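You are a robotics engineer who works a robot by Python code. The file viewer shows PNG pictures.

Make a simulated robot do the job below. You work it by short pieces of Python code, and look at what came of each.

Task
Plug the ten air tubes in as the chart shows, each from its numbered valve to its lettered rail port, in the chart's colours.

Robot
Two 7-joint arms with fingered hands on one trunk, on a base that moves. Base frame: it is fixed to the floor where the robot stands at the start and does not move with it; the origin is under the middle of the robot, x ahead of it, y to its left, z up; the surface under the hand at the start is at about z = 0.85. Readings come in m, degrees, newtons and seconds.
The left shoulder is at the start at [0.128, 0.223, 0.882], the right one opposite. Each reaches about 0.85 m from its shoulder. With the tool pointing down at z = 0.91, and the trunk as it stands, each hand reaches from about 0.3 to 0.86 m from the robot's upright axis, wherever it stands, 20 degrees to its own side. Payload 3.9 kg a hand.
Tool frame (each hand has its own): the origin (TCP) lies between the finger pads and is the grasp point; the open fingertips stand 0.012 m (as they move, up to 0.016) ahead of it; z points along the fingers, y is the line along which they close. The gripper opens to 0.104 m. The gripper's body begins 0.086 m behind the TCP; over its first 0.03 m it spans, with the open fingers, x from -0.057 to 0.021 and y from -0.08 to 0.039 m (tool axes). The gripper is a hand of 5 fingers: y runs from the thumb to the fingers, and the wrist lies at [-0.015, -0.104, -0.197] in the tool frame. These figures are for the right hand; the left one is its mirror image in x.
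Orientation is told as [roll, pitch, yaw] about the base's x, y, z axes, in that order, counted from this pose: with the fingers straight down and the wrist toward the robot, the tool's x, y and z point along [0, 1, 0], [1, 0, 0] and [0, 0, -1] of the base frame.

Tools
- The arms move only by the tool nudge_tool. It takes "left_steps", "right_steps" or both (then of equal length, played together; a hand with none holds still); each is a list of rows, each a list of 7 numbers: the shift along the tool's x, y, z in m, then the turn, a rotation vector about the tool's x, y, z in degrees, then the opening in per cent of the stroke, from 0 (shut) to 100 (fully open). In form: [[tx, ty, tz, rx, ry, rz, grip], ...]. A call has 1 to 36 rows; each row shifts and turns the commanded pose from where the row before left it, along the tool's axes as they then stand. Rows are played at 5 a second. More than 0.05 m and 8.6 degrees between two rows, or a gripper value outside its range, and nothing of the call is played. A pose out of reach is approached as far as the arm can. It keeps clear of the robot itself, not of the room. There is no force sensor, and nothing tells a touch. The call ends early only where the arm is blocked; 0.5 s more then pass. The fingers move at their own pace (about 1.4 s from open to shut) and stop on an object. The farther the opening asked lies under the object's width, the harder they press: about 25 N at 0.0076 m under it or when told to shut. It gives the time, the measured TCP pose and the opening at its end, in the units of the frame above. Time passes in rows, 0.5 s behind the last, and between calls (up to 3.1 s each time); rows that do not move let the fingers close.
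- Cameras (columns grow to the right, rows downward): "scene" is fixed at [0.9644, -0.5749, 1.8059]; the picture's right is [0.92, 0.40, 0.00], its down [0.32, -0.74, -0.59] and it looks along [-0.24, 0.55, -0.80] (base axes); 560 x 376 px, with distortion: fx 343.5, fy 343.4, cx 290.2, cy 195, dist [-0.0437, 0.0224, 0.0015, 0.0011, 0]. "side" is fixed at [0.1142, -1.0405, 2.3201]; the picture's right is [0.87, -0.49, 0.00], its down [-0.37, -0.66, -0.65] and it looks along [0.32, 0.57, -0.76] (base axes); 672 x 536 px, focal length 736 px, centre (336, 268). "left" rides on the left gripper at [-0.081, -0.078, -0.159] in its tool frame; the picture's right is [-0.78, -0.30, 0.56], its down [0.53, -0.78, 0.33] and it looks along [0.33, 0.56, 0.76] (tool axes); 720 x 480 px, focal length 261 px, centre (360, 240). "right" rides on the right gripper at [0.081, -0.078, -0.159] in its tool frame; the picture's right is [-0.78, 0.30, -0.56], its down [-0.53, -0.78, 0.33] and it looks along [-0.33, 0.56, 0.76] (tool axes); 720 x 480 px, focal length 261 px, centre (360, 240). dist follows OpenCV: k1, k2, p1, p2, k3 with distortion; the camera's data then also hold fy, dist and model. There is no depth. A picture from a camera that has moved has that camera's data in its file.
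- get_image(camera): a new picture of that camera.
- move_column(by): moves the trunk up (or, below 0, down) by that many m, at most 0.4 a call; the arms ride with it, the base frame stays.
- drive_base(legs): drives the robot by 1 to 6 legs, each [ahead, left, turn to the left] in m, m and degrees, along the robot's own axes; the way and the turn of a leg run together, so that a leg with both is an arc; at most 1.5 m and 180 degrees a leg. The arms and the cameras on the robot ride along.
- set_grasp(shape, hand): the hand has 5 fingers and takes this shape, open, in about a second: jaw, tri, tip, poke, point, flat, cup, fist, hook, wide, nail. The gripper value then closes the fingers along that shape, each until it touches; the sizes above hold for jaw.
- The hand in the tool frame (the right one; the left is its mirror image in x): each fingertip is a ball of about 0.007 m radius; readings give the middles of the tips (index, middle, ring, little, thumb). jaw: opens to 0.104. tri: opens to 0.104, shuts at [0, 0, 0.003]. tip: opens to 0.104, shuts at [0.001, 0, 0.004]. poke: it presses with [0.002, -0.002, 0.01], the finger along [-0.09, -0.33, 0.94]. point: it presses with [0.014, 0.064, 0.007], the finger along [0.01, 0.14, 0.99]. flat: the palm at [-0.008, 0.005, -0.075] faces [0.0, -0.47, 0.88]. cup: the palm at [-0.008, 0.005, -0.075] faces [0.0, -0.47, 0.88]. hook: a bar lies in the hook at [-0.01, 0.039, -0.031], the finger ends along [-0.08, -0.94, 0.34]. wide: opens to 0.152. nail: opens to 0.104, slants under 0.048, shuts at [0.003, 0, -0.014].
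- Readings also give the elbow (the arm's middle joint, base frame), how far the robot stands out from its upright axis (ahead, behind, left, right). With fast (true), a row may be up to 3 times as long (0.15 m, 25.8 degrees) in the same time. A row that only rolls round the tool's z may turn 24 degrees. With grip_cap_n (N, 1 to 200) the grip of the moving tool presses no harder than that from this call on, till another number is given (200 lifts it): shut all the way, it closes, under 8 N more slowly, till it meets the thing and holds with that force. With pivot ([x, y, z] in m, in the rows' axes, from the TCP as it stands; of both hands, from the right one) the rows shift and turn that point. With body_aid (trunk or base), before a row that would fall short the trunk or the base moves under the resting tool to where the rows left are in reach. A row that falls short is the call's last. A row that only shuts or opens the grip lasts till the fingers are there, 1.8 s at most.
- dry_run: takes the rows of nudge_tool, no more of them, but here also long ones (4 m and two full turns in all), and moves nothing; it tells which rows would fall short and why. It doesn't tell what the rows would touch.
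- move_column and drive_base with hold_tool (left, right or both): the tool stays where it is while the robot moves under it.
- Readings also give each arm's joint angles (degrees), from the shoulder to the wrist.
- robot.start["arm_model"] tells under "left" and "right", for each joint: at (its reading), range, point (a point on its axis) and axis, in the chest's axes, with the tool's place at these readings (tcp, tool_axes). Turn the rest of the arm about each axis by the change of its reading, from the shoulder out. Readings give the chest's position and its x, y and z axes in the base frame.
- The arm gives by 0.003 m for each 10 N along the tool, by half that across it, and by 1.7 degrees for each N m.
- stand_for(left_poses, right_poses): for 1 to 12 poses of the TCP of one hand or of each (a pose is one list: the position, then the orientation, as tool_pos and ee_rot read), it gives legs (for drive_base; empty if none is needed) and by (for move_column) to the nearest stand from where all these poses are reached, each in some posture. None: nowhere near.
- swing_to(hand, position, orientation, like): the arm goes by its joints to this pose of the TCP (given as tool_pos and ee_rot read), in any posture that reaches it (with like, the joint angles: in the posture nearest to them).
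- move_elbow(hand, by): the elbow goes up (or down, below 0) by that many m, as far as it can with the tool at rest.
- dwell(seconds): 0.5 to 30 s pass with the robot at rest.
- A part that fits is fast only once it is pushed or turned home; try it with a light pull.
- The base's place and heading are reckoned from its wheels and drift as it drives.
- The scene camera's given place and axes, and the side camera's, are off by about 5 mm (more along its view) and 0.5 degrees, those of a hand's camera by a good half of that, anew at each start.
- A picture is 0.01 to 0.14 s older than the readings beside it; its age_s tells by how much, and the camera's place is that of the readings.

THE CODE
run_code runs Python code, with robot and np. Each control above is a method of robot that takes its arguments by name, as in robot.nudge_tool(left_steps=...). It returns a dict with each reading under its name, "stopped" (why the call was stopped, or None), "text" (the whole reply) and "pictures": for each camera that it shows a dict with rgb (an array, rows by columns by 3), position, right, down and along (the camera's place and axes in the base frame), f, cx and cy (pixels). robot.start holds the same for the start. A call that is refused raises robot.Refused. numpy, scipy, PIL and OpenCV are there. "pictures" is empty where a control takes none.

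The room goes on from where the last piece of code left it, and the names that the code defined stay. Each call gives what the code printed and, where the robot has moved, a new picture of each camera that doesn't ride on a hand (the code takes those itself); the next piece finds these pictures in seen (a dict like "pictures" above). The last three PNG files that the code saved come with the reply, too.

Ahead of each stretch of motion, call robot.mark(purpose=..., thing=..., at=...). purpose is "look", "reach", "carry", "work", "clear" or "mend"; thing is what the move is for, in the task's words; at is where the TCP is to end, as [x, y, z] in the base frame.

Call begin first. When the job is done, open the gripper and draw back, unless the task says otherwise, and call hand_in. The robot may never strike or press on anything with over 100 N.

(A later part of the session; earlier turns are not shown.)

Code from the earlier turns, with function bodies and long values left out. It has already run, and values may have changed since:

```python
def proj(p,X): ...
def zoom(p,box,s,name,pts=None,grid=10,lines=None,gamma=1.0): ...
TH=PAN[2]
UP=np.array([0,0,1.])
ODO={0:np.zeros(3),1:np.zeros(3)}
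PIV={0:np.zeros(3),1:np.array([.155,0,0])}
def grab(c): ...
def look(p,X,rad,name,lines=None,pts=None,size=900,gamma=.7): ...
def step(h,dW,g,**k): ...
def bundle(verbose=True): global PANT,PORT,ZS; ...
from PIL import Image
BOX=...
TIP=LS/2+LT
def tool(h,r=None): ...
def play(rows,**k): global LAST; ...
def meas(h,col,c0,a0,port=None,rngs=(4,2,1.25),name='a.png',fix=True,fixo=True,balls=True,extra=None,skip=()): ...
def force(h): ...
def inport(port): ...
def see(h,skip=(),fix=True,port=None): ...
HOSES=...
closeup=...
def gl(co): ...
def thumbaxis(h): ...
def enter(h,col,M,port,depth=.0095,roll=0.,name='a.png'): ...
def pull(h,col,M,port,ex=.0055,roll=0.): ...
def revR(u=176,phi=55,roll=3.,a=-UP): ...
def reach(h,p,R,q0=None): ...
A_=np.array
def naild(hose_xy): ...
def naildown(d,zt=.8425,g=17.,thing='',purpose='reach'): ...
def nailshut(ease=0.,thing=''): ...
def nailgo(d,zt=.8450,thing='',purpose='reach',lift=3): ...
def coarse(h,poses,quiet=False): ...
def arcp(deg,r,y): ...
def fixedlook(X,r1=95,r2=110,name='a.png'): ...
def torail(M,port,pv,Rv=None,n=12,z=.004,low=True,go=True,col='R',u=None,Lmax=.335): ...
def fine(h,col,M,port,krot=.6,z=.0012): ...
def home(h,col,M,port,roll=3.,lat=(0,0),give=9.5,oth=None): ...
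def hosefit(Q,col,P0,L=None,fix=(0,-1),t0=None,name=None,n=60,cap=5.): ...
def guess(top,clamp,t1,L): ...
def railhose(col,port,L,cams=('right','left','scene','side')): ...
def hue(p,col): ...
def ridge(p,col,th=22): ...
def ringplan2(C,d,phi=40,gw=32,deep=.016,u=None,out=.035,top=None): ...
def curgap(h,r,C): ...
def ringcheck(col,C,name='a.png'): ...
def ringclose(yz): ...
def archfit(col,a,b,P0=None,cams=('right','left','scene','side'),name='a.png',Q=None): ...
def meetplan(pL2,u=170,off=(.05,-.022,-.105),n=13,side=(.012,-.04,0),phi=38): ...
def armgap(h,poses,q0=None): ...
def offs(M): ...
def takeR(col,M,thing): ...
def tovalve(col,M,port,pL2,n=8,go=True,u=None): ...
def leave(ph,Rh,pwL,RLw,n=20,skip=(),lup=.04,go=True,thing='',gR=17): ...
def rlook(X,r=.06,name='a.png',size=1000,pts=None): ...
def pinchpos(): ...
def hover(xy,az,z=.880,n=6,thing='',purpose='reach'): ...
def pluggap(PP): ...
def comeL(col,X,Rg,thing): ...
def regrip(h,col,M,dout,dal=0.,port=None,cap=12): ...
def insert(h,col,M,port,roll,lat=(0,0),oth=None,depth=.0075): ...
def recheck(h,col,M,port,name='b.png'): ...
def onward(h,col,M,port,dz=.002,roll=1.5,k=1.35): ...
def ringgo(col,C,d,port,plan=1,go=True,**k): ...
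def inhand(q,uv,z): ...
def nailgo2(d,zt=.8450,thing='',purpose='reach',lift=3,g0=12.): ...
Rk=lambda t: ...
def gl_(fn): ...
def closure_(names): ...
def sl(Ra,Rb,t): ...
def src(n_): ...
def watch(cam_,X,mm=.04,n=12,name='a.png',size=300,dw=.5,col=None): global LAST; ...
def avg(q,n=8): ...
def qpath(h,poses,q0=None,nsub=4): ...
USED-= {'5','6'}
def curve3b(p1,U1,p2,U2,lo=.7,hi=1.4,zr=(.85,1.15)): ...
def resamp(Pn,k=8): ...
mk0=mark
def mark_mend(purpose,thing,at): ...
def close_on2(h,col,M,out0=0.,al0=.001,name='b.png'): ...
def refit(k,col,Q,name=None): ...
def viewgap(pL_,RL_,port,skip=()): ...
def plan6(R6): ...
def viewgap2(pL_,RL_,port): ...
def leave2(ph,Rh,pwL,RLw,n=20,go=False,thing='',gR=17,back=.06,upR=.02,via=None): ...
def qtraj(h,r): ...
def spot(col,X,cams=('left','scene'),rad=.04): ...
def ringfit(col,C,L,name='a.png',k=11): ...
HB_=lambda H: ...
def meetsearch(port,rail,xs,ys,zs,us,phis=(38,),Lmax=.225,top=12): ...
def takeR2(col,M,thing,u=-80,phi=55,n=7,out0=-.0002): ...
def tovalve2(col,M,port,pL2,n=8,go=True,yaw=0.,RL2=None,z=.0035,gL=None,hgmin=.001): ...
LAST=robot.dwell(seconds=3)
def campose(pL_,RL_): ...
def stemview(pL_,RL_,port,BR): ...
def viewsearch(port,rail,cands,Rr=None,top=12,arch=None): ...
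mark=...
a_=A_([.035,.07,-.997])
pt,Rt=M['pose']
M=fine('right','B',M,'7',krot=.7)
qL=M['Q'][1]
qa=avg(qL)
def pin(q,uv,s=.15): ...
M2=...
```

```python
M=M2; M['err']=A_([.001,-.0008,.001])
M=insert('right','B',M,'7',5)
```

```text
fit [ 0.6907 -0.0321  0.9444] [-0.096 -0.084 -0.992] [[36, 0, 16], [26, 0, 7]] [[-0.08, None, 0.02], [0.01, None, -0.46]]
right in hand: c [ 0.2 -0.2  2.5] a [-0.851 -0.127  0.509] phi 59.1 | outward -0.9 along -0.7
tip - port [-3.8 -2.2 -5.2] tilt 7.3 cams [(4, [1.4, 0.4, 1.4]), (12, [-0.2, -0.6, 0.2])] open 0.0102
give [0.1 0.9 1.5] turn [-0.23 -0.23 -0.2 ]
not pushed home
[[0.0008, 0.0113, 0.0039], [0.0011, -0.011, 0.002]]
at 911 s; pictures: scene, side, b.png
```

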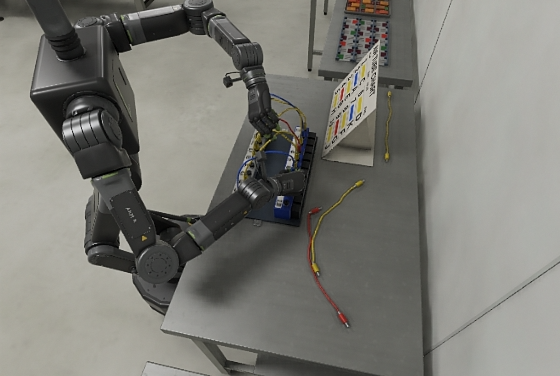

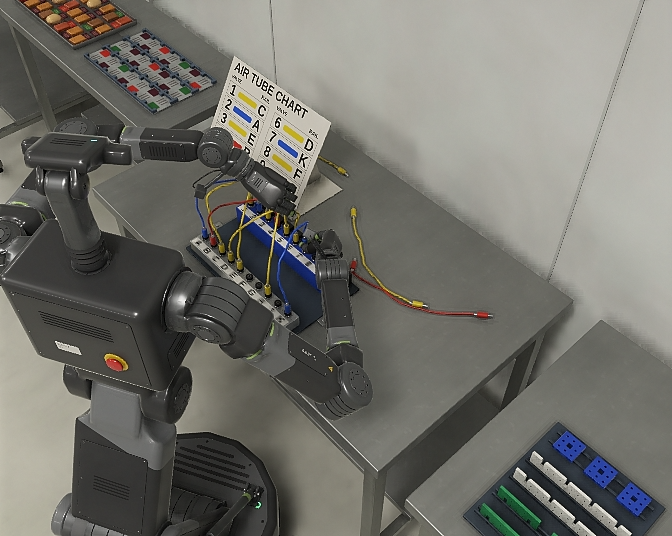

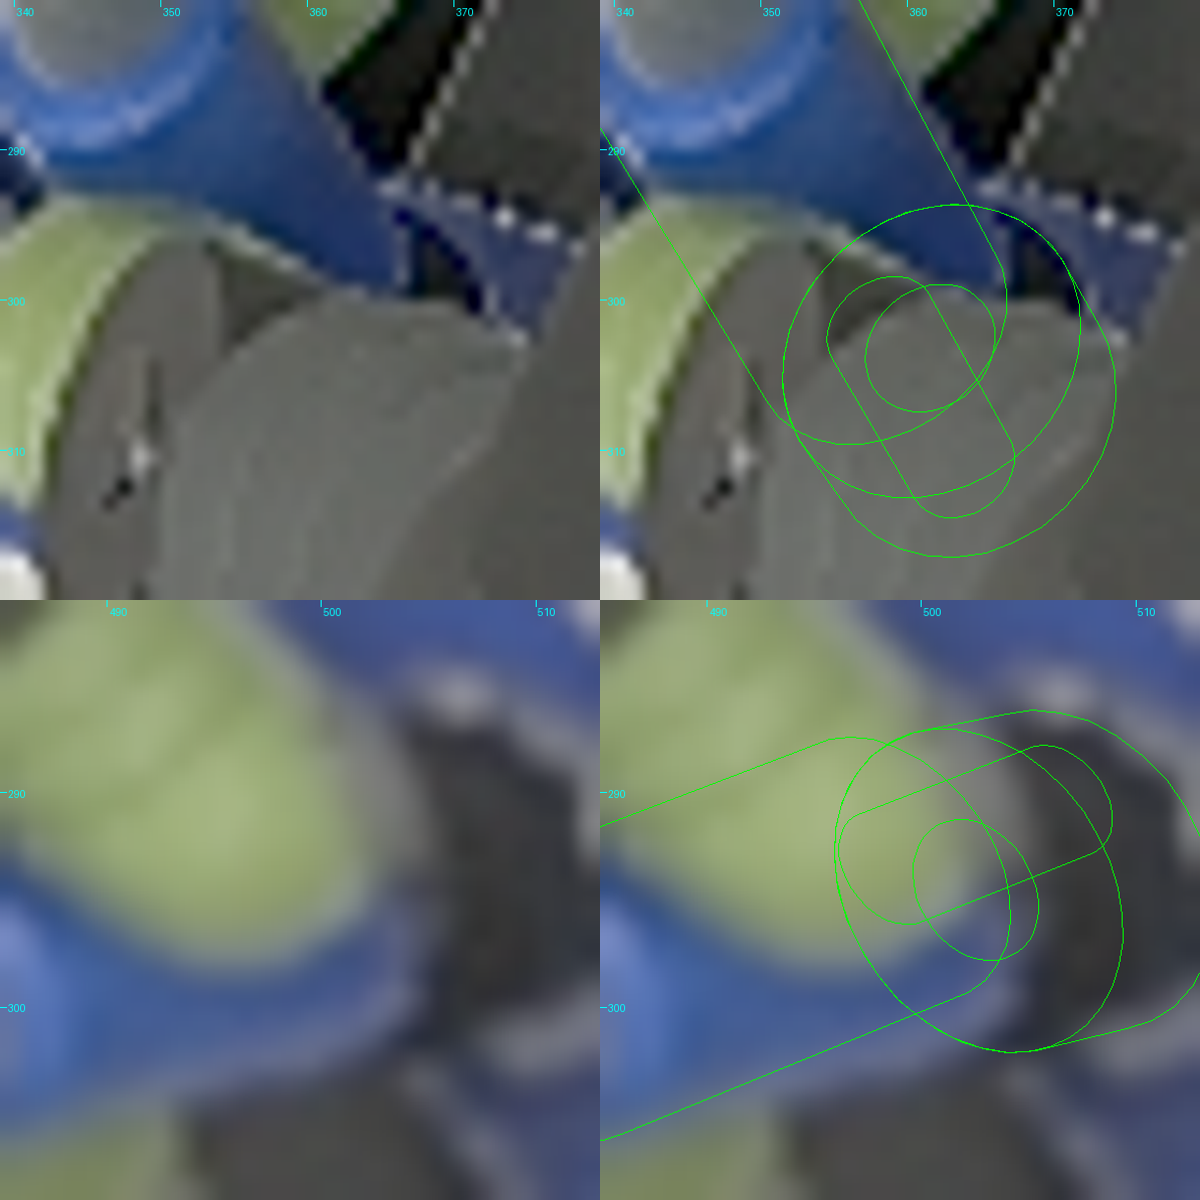

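```python
gv=M['give']
M=meas('right','B',PORT['7']+UP*.0202,-UP,port='7',fix=False,fixo=False,extra=inport('7'),rngs=(2,1.25),name='a.png'); M['give']=gv
if M['err'][2]<-.0035: M=home('right','B',M,'7',roll=4.25)
```

```text
fit [ 0.6917 -0.0313  0.9447] [-0.015 -0.018 -1.   ] [[36, 0, 16], [27, 0, 9]] [[-0.16, None, 0.01], [-0.13, None, -0.17]]
right in hand: c [0.8 0.9 2.8] a [-0.829 -0.036  0.558] phi 56.1 | outward -0.2 along -1.1
tip - port [-0.8  0.3 -5.1] tilt 1.3 cams [(4, [1.4, 0.4, 1.4]), (12, [-0.2, -0.6, 0.2])] open 0.0102
push 15.6
hands gap 0.042
fit [ 0.6921 -0.0317  0.9369] [-0.024 -0.007 -1.   ] [[36, 0, 16], [25, 0, 9]] [[-0.08, None, -0.12], [0.08, None, -0.51]]
right in hand: c [2.3 1.2 2.4] a [-0.822 -0.125  0.556] phi 55.9 | outward 0.3 along -2.8
tip - port [ -0.6   0.2 -12.9] tilt 1.4 cams [(6, [2.4, 0.2, 1.0]), (12, [-0.7, -0.6, 0.2])] open 0.0103
give [ 0.6 -0.   7.6] turn [ 0.39 -0.53 -0.18]
at 912 s; pictures: scene, side, a.png, b.png
```

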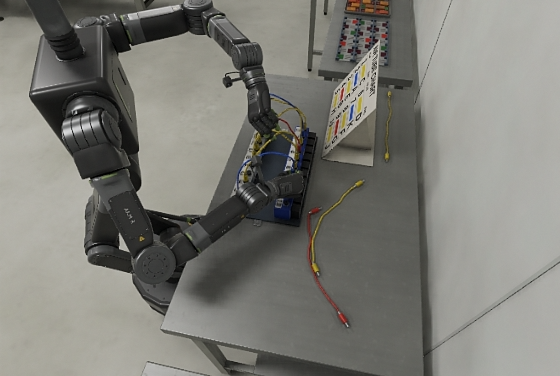

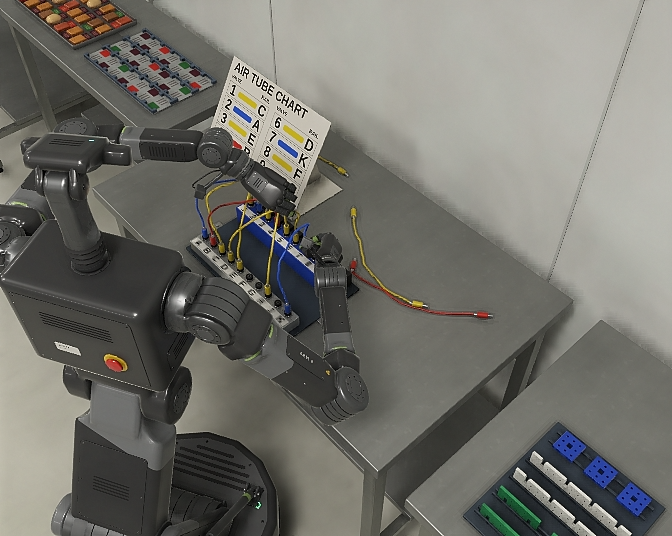

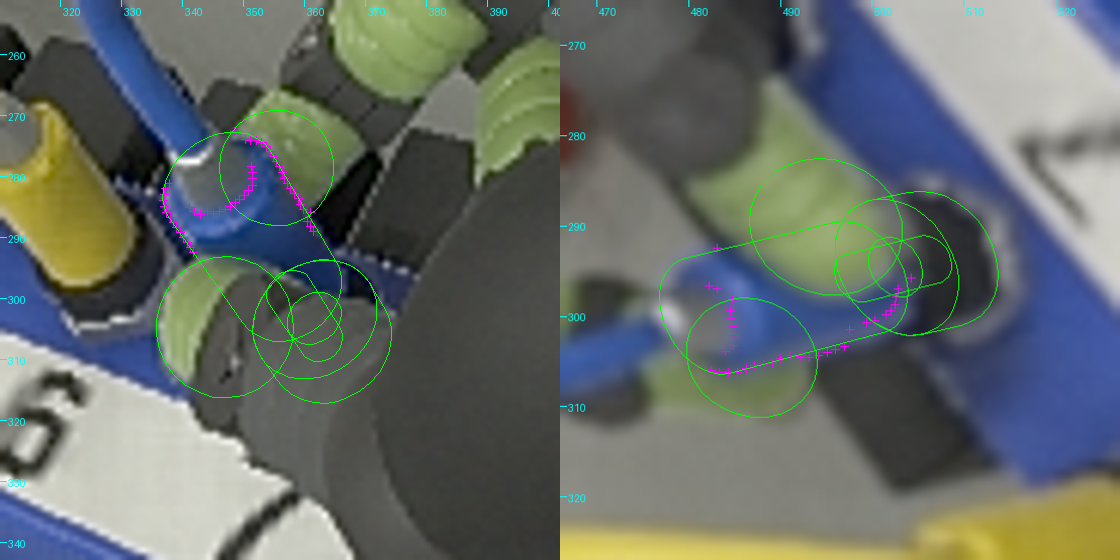

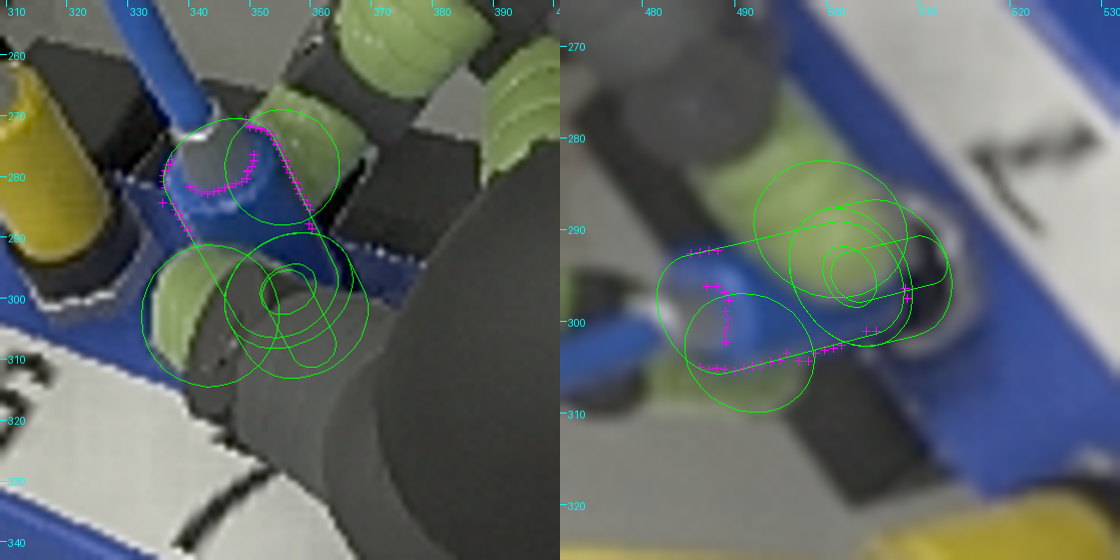

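```python
M=pull('right','B',M,'7',roll=-5)
USED.add('7'); Q=M['Q']+[grab('scene'),grab('side')]
HOSES['7']=archfit('B','K','7',Q=Q,name='a.png'); print(HOSES['7'][::6].round(3).tolist())
qs_=avg(Q[2]); qd_=avg(Q[3])
W_=Image.new('RGB',(1800,900)); W_.paste(zoom(qs_,(270,160,430,340),5,None,gamma=.8),(0,0)); W_.paste(zoom(qd_,(330,190,510,340),5,None,gamma=.8),(850,0)); W_.save('b.png')
```

```text
fit [ 0.6913 -0.0318  0.9373] [-0.007  0.034 -0.999] [[19, 0, 17], [33, 0, 10]] [[0.04, None, -0.04], [0.13, None, -0.35]]
right in hand: c [-1.6  1.6  4.2] a [-0.801 -0.002  0.599] phi 53.2 | outward -0.5 along 1.7
tip - port [ -1.    1.1 -12.5] tilt 2.0 cams [(5, [2.3, -0.3, 0.4]), (12, [-0.7, -1.8, -0.5])] open 0.0098
give [-1.   0.4 -0.7] turn [-0.29  0.06 -0.32]
length 0.345 seen [31, 60, 44, 45]
[[0.537, -0.146, 0.934], [0.536, -0.136, 0.968], [0.538, -0.118, 0.998], [0.553, -0.104, 1.025], [0.578, -0.094, 1.047], [0.61, -0.084, 1.06], [0.643, -0.072, 1.061], [0.67, -0.056, 1.046], [0.687, -0.043, 1.019], [0.692, -0.036, 0.986]]
at 914 s; pictures: scene, side, c.png, a.png, b.png
```

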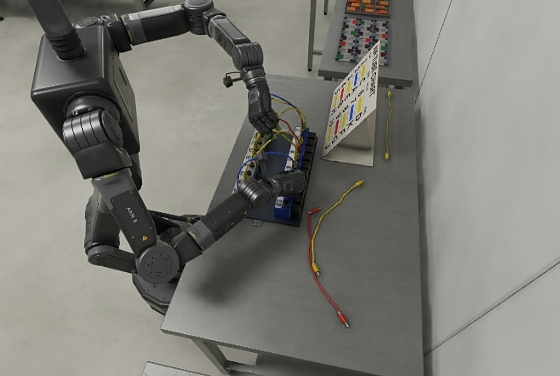

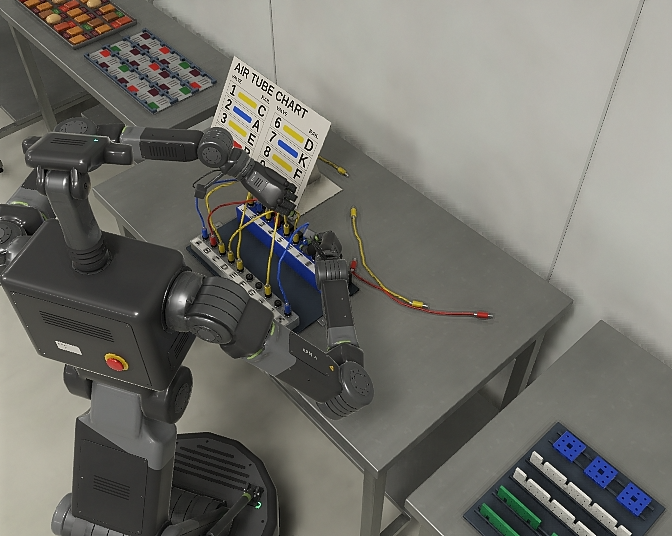

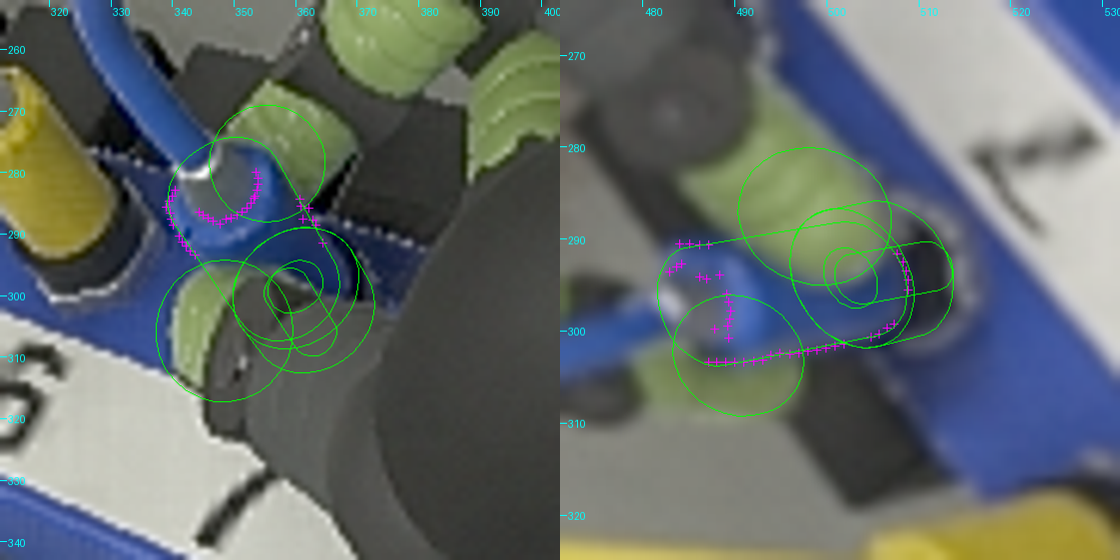

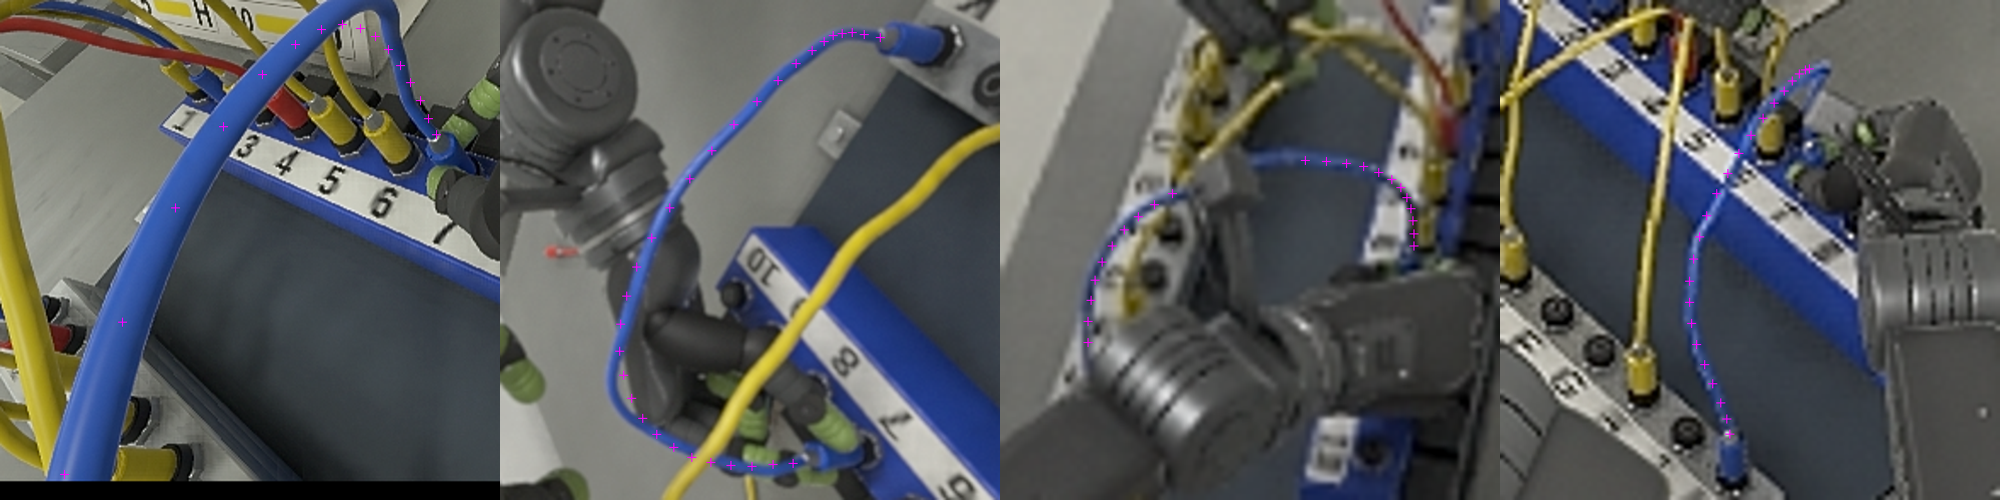

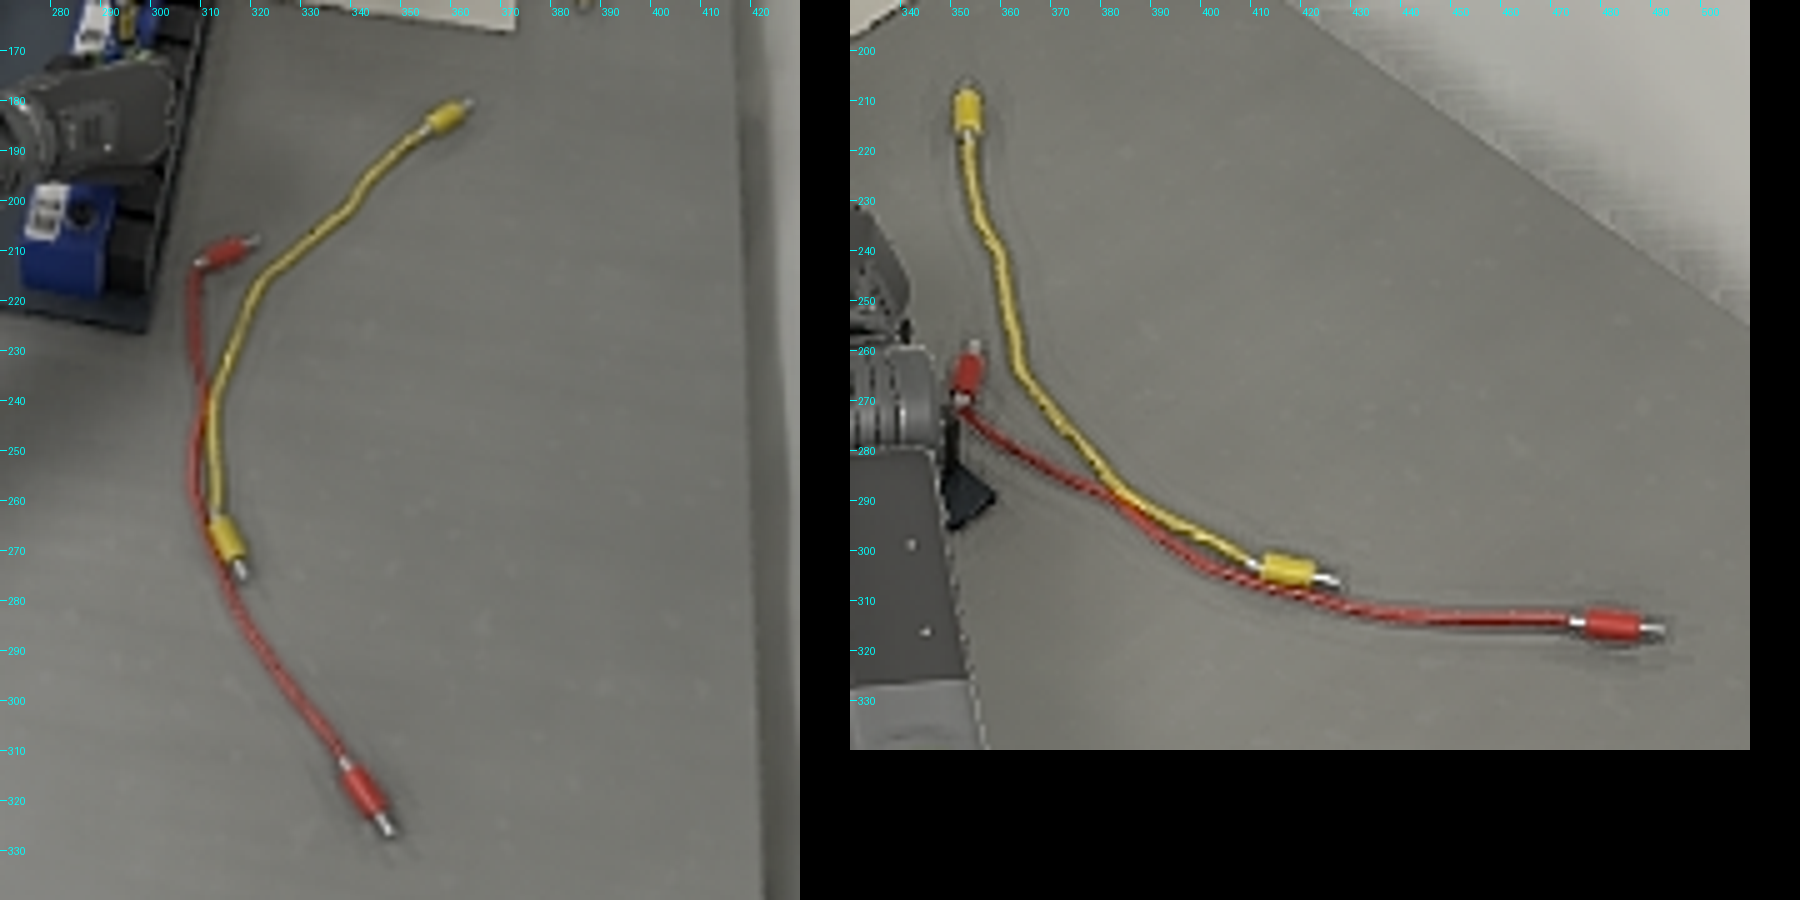

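```python
h='right'; mark('work','blue tube in valve 7, light pull',tool(h)[0]+UP*.003)
play({h:[step(h,(.0005,0,.0018),0),step(h,(0,0,.0014),0)]})
M=meas(h,'B',PORT['7']+UP*.013,-UP,port='7',fix=False,fixo=False,extra=inport('7'),name='c.png',rngs=(3,2,1.25)); M['give']=force(h)
print(np.array(LAST['right_fingertips'])[[0,4]].tolist())
```

```text
fit [ 0.692  -0.032   0.9414] [-0.012  0.035 -0.999] [[20, 0, 1], [22, 0, 4]] [[0.01, None, -0.73], [0.08, None, 0.25]]
right in hand: c [-3.6  0.9  5.6] a [-0.803 -0.012  0.595] phi 53.5 | outward -0.5 along 4.1
tip - port [-0.4  1.  -8.4] tilt 2.1 cams [(4, [2.9, -0.5, 1.6]), (12, [0.4, -1.0, -0.2])] open 0.0098
give [-0.2  0.3  2.7] turn [ 0.13 -0.21 -0.34]
[[0.0008, 0.0113, 0.0039], [-0.0004, -0.0111, 0.0021]]
at 915 s; pictures: scene, side, c.png
```

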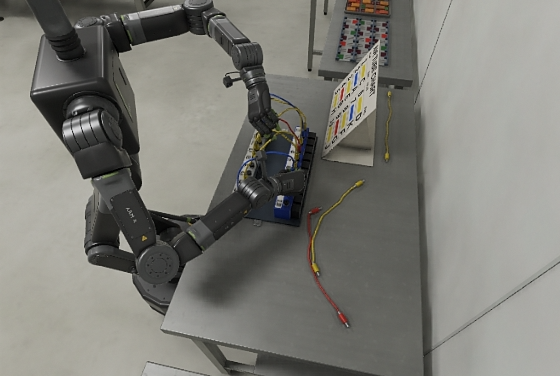

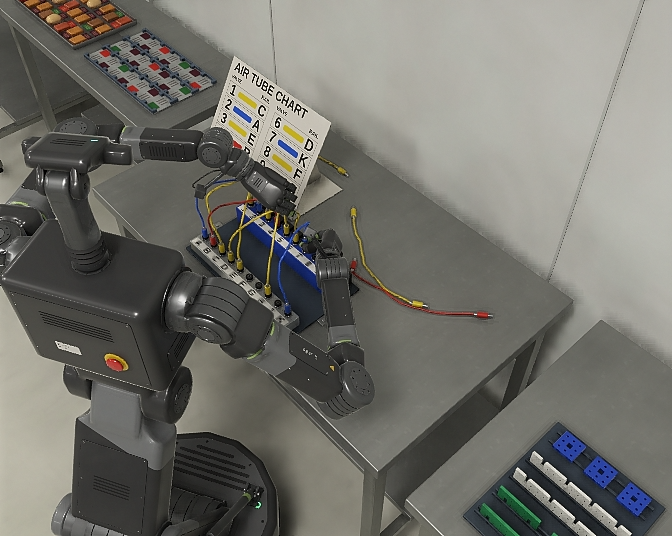

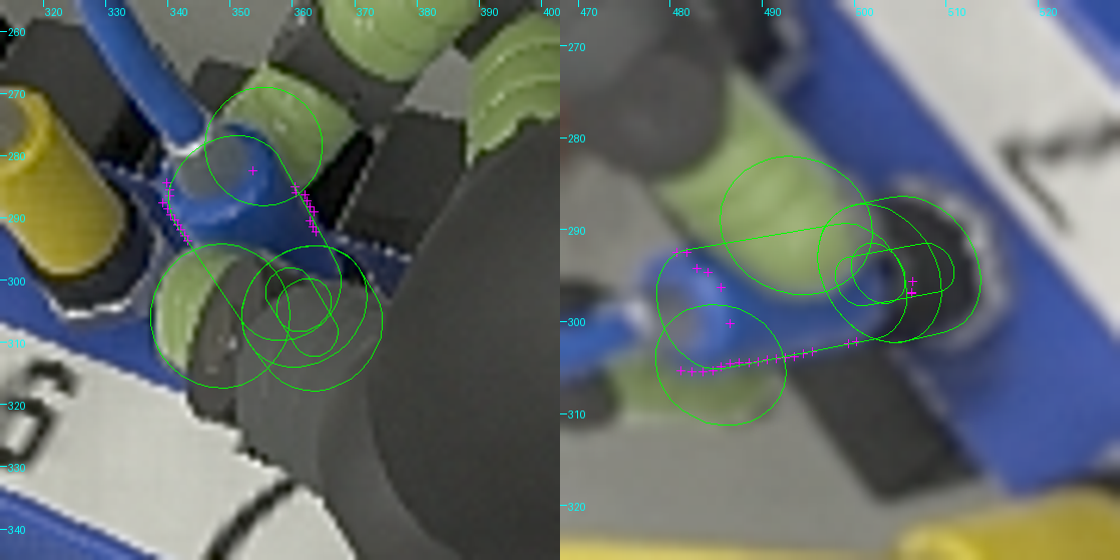

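```python
for n_ in ['force','play','tool','tool_read','step','turn_rows']: print(src(n_) or '')
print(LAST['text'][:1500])
M=meas('right','B',PORT['7']+UP*.021,-UP,port='7',fix=False,fixo=False,extra=inport('7'),name='c.png',rngs=(4,3,2,1.25))
```

```text
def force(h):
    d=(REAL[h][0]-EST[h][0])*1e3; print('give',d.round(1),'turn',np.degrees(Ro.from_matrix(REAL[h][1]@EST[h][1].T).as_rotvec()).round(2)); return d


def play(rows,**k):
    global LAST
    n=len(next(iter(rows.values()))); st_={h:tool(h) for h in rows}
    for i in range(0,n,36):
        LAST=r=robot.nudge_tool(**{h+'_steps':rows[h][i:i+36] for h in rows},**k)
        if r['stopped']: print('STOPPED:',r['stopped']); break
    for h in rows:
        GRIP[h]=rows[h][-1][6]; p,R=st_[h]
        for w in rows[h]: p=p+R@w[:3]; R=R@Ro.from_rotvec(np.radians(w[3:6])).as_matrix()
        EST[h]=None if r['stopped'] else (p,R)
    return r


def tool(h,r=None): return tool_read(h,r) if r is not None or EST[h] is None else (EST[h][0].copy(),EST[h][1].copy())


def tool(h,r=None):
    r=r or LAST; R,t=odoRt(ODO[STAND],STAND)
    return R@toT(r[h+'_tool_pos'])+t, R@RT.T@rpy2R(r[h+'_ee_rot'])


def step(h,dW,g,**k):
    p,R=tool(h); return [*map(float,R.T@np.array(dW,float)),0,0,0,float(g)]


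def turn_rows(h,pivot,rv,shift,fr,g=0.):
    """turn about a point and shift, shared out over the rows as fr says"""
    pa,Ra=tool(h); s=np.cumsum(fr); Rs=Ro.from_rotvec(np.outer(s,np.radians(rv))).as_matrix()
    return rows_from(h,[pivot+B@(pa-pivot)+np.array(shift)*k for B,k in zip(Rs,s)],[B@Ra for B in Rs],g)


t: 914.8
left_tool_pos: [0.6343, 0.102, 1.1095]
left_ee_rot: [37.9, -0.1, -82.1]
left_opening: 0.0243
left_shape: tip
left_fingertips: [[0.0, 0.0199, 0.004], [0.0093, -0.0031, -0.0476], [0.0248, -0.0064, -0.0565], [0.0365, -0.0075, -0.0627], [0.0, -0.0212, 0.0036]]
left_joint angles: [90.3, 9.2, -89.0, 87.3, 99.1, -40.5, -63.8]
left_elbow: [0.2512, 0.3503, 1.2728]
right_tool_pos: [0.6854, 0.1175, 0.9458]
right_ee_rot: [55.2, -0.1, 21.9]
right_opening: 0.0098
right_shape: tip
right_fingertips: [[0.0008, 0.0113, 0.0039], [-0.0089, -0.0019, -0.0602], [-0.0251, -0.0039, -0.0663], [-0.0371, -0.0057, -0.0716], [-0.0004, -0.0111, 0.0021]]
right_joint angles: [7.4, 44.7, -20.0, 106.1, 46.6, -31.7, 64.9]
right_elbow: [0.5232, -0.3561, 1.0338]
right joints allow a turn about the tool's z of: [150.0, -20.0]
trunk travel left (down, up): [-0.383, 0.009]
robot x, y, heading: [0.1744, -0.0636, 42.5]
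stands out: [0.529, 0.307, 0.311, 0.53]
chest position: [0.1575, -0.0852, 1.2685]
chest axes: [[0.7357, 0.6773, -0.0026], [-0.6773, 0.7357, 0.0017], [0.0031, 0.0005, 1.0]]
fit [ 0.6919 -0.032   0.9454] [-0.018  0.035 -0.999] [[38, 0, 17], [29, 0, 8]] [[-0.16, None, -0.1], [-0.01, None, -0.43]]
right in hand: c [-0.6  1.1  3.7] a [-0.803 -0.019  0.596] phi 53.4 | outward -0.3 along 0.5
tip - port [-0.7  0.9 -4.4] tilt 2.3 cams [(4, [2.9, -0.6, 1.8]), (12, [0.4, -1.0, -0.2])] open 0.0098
at 915 s; pictures: c.png
```

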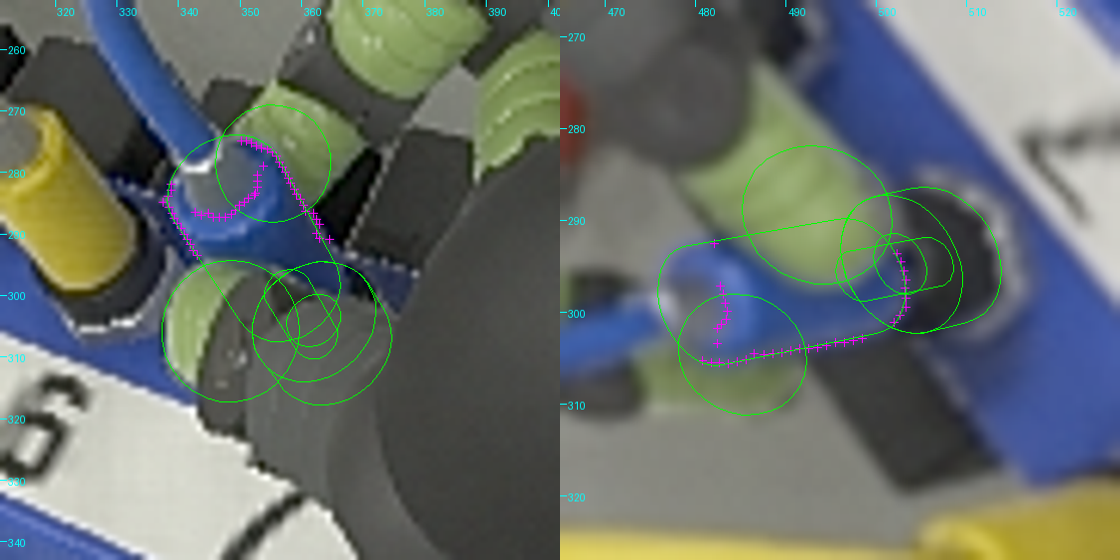

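```python
M['give']=A_([0,0,1.5])
mark('mend','blue tube into valve 7',tool('right')[0]-UP*.009)
M=home('right','B',M,'7',roll=5.)
```

```text
push 16.3
hands gap 0.042
fit [ 0.6925 -0.0316  0.9386] [-0.03   0.006 -1.   ] [[38, 0, 16], [27, 0, 7]] [[-0.17, None, 0.02], [0.04, None, -0.15]]
right in hand: c [2.8 0.5 2.1] a [-0.814 -0.129  0.567] phi 55.2 | outward 0.4 along -3.2
tip - port [ -0.4   0.6 -11.2] tilt 1.7 cams [(7, [3.2, 0.6, 1.4]), (12, [0.5, -1.0, -0.1])] open 0.0103
give [1.2 0.1 8.9] turn [ 0.41 -0.6  -0.41]
at 916 s; pictures: scene, side, b.png
```

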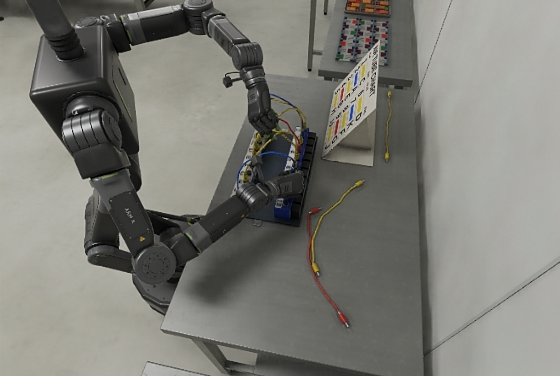

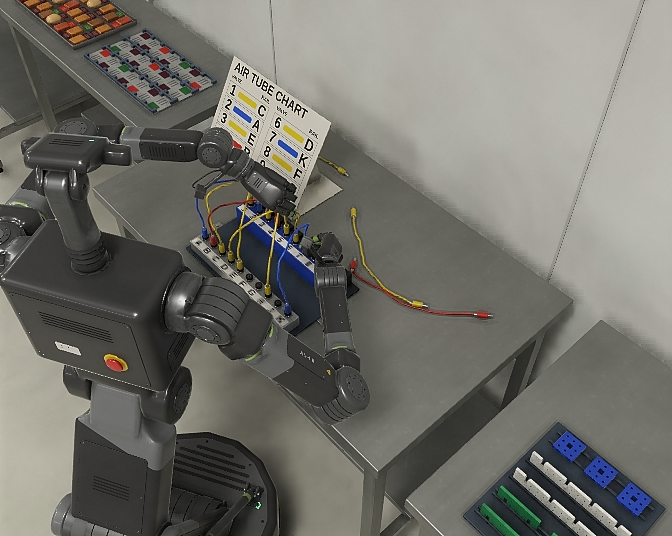

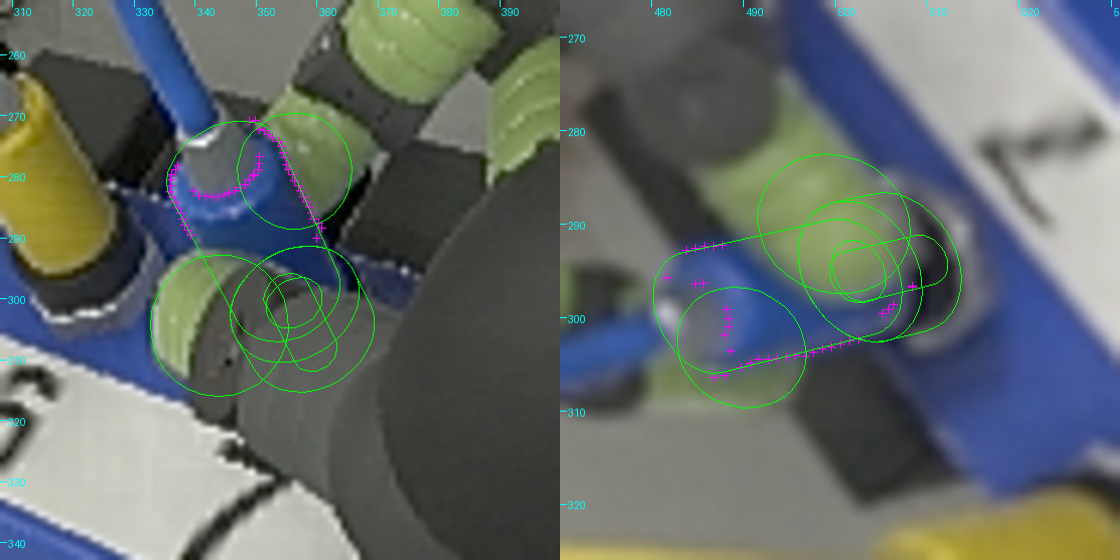

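```python
h='right'
play({h:[step(h,(.0007,0,-.0015),0),step(h,(.0005,0,-.0015),0)]})
M=meas(h,'B',PORT['7']+UP*.013,-UP,port='7',fix=False,fixo=False,extra=inport('7'),name='c.png',rngs=(3,2,1.25)); M['give']=force(h)
print(np.array(LAST['right_fingertips'])[[0,4]].tolist())
```

```text
fit [ 0.692  -0.0324  0.9369] [-0.074 -0.081 -0.994] [[37, 0, 16], [26, 0, 10]] [[-0.09, None, -0.02], [-0.11, None, -0.07]]
right in hand: c [ 1.6 -0.4  2.1] a [-0.85  -0.188  0.491] phi 60.0 | outward -0.5 along -2.1
tip - port [ -2.   -2.4 -12.8] tilt 6.3 cams [(7, [2.8, 0.8, 1.0]), (11, [-0.4, -1.3, 0.7])] open 0.0103
give [ 0.1  0.2 11.2] turn [ 0.64 -0.68 -0.36]
[[0.0003, 0.0109, 0.003], [0.0033, -0.0119, 0.002]]
at 917 s; pictures: scene, side, c.png
```

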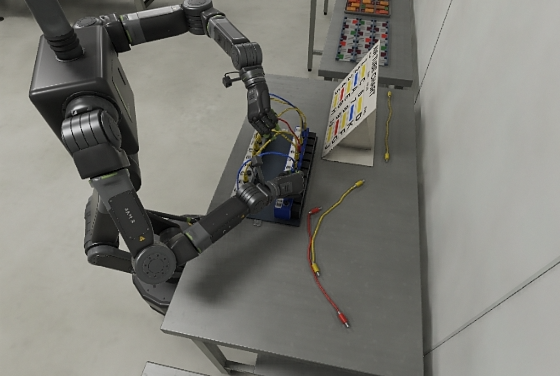

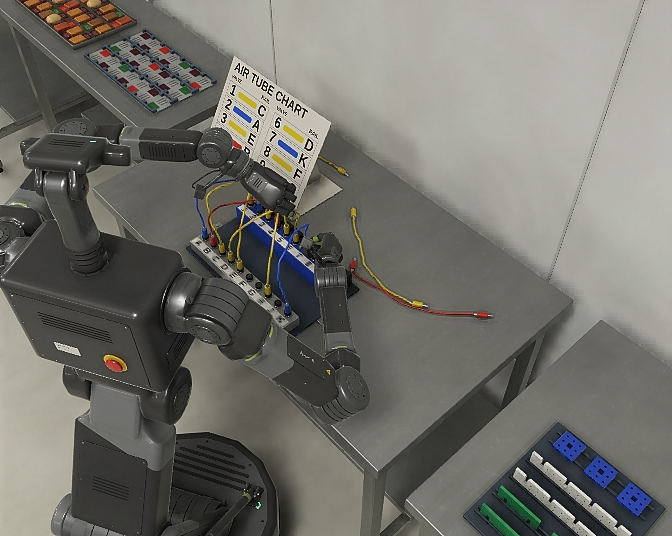

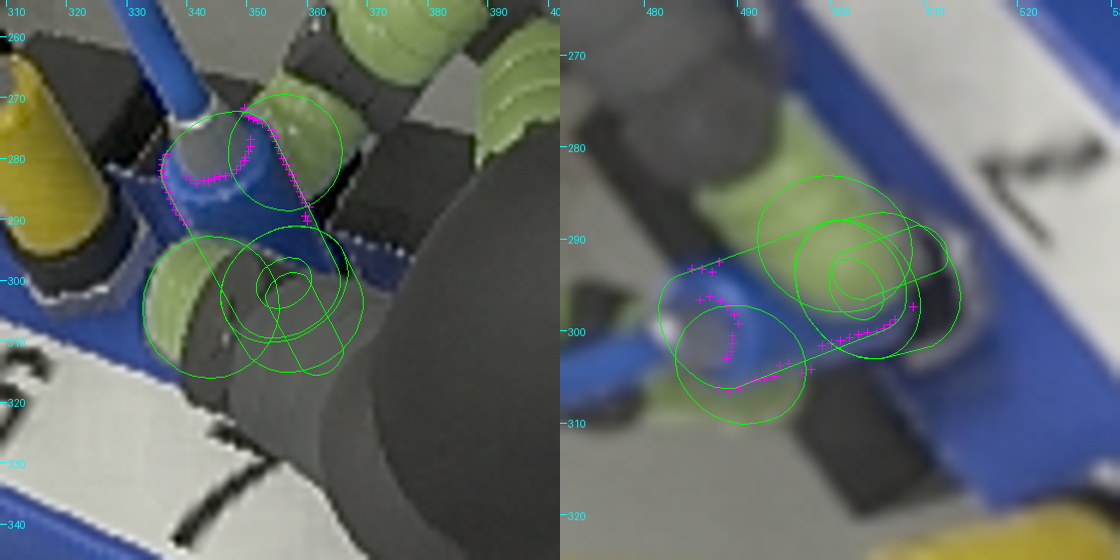

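```python
M['a']=-UP; M['give']=A_([0,0,8.5])
M=pull('right','B',M,'7',ex=.0046,roll=-5)
```

```text
fit [ 0.6916 -0.0322  0.9376] [ 0.01   0.041 -0.999] [[19, 0, 17], [28, 0, 9]] [[-0.05, None, -0.03], [-0.05, None, -0.19]]
right in hand: c [-0.   0.3  3.2] a [-0.798  0.017  0.603] phi 52.9 | outward -0.3 along -0.2
tip - port [ -0.3   1.  -12.2] tilt 2.4 cams [(5, [2.3, 0.0, 1.2]), (12, [-0.3, -2.4, -0.6])] open 0.01
give [-1.1  0.3  0.8] turn [-0.32  0.09 -0.02]
at 918 s; pictures: scene, side, c.png
```

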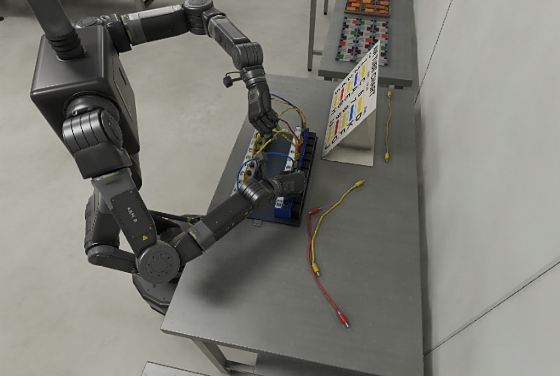

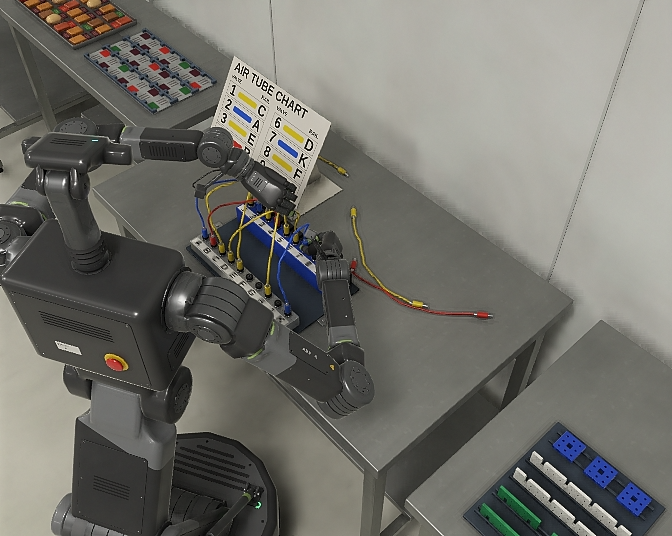

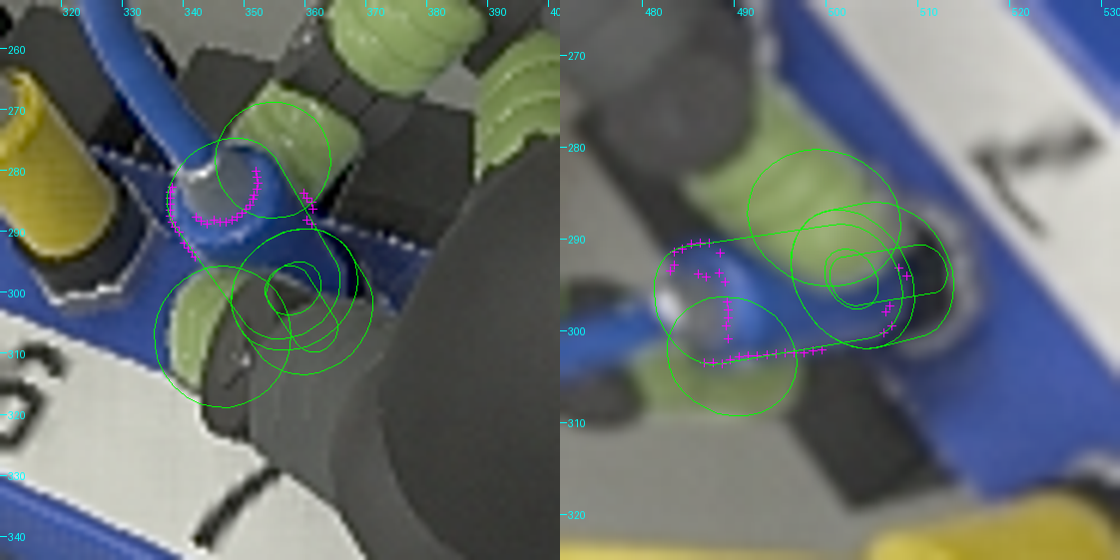

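```python
import types
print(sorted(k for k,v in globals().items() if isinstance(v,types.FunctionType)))
for n_ in ['envgap','chest','armpts','ik']: print(src(n_) or '')
print(BOX)
print({k:robot.start[k] for k in ['chest position','chest axes','stands out','trunk travel left (down, up)','robot x, y, heading']})
print(np.degrees(TH),ODO,PIV)
```

```text
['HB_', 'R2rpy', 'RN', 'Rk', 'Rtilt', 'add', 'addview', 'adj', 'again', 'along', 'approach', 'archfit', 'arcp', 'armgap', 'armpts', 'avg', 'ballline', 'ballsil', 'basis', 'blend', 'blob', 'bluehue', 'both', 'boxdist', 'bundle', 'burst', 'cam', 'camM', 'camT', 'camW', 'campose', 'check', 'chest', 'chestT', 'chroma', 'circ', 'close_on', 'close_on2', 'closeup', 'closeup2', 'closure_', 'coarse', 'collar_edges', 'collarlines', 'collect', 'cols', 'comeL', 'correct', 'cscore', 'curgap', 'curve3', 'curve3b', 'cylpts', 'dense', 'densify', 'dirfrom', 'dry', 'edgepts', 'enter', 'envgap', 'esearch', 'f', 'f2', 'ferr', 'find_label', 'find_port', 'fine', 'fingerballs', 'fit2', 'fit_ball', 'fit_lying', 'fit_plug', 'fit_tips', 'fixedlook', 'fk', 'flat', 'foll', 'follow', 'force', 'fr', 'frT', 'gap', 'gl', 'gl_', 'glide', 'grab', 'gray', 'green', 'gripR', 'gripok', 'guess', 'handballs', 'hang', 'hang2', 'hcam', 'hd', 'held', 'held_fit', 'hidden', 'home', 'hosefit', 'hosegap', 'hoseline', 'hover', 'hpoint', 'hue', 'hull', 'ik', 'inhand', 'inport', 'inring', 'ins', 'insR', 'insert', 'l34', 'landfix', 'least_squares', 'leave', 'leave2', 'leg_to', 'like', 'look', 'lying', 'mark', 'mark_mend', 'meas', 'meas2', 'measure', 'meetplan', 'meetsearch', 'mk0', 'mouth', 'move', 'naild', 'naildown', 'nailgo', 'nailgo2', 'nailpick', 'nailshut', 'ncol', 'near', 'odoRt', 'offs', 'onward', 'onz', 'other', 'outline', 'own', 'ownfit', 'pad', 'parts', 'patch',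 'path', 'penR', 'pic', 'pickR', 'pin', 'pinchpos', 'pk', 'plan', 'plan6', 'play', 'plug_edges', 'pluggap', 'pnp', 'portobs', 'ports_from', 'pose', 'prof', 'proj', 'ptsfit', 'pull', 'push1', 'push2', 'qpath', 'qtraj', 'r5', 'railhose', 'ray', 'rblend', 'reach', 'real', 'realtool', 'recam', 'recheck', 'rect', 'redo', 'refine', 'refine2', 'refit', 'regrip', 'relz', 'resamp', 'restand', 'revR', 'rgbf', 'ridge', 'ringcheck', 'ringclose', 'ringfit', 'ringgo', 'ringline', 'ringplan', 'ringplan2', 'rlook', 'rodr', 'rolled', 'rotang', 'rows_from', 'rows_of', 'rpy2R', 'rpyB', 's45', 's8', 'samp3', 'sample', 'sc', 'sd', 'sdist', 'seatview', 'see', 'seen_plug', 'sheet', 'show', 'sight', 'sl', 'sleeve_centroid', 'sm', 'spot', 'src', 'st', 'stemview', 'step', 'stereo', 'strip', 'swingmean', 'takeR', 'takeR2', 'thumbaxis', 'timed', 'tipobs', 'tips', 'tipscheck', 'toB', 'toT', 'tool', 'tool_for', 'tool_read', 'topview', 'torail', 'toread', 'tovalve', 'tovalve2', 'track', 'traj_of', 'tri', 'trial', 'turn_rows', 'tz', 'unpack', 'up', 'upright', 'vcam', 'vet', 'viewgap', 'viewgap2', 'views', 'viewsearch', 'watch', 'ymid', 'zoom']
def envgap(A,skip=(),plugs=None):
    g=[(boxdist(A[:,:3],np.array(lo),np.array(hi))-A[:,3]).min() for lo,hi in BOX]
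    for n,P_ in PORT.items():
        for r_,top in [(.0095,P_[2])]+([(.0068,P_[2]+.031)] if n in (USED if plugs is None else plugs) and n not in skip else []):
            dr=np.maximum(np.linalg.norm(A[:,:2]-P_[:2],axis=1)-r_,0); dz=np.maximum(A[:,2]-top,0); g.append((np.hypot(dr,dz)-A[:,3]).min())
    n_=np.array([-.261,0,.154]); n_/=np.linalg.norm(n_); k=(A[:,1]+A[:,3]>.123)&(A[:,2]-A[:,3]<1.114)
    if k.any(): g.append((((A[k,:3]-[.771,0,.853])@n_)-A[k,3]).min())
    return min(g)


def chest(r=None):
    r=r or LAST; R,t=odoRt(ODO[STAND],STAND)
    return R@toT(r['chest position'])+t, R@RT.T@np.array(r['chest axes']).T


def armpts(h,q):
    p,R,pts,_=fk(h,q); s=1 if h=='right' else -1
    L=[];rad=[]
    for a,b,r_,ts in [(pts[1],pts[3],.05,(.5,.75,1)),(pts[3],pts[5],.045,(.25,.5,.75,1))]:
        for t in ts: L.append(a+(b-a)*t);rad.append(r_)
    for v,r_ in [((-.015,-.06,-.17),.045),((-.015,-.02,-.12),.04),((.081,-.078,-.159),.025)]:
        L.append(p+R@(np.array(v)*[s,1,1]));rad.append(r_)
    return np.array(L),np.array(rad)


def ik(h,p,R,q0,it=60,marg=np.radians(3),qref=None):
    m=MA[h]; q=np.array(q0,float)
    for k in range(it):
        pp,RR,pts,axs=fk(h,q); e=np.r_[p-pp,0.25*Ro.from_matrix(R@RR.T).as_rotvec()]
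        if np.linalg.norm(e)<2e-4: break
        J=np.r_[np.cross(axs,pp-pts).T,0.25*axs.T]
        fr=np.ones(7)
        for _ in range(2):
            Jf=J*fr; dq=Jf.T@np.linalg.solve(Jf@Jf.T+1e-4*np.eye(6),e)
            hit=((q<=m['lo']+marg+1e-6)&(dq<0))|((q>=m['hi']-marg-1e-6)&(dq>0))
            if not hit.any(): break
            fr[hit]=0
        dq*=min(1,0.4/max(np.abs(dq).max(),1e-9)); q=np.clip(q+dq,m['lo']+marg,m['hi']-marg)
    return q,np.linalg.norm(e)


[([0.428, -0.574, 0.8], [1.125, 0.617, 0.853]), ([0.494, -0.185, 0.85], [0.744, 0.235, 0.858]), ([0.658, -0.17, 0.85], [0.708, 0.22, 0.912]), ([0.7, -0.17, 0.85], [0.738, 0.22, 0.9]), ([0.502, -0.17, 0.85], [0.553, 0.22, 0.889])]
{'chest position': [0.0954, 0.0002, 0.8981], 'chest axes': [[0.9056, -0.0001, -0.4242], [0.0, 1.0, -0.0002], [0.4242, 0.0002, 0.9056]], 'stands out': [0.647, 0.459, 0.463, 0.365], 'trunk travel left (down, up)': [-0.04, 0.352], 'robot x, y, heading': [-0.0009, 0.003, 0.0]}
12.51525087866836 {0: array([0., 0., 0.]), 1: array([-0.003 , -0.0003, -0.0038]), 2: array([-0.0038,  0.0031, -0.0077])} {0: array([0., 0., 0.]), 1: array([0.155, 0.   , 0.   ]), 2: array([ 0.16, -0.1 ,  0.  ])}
at 918 s; pictures: none, as the robot has not moved
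```

```python
qs_=avg(grab('scene')); qd_=avg(grab('side')); qr_=avg(see('right',fix=False))
W_=Image.new('RGB',(1900,1000)); W_.paste(zoom(qs_,(300,30,430,190),6,None,gamma=.8),(0,0)); W_.paste(zoom(qd_,(200,40,380,220),5.5,None,gamma=.8),(850,0)); W_.save('a.png')
zoom(qr_,(180,20,440,280),4,'b.png',gamma=.8)
W_=Image.new('RGB',(1900,1000)); W_.paste(zoom(qs_,(60,150,260,376),4.2,None,gamma=.5),(0,0)); W_.paste(zoom(qd_,(50,280,450,536),2.6,None,gamma=.5),(850,0)); W_.save('c.png')
```

```text
at 918 s; pictures: a.png, b.png, c.png
```

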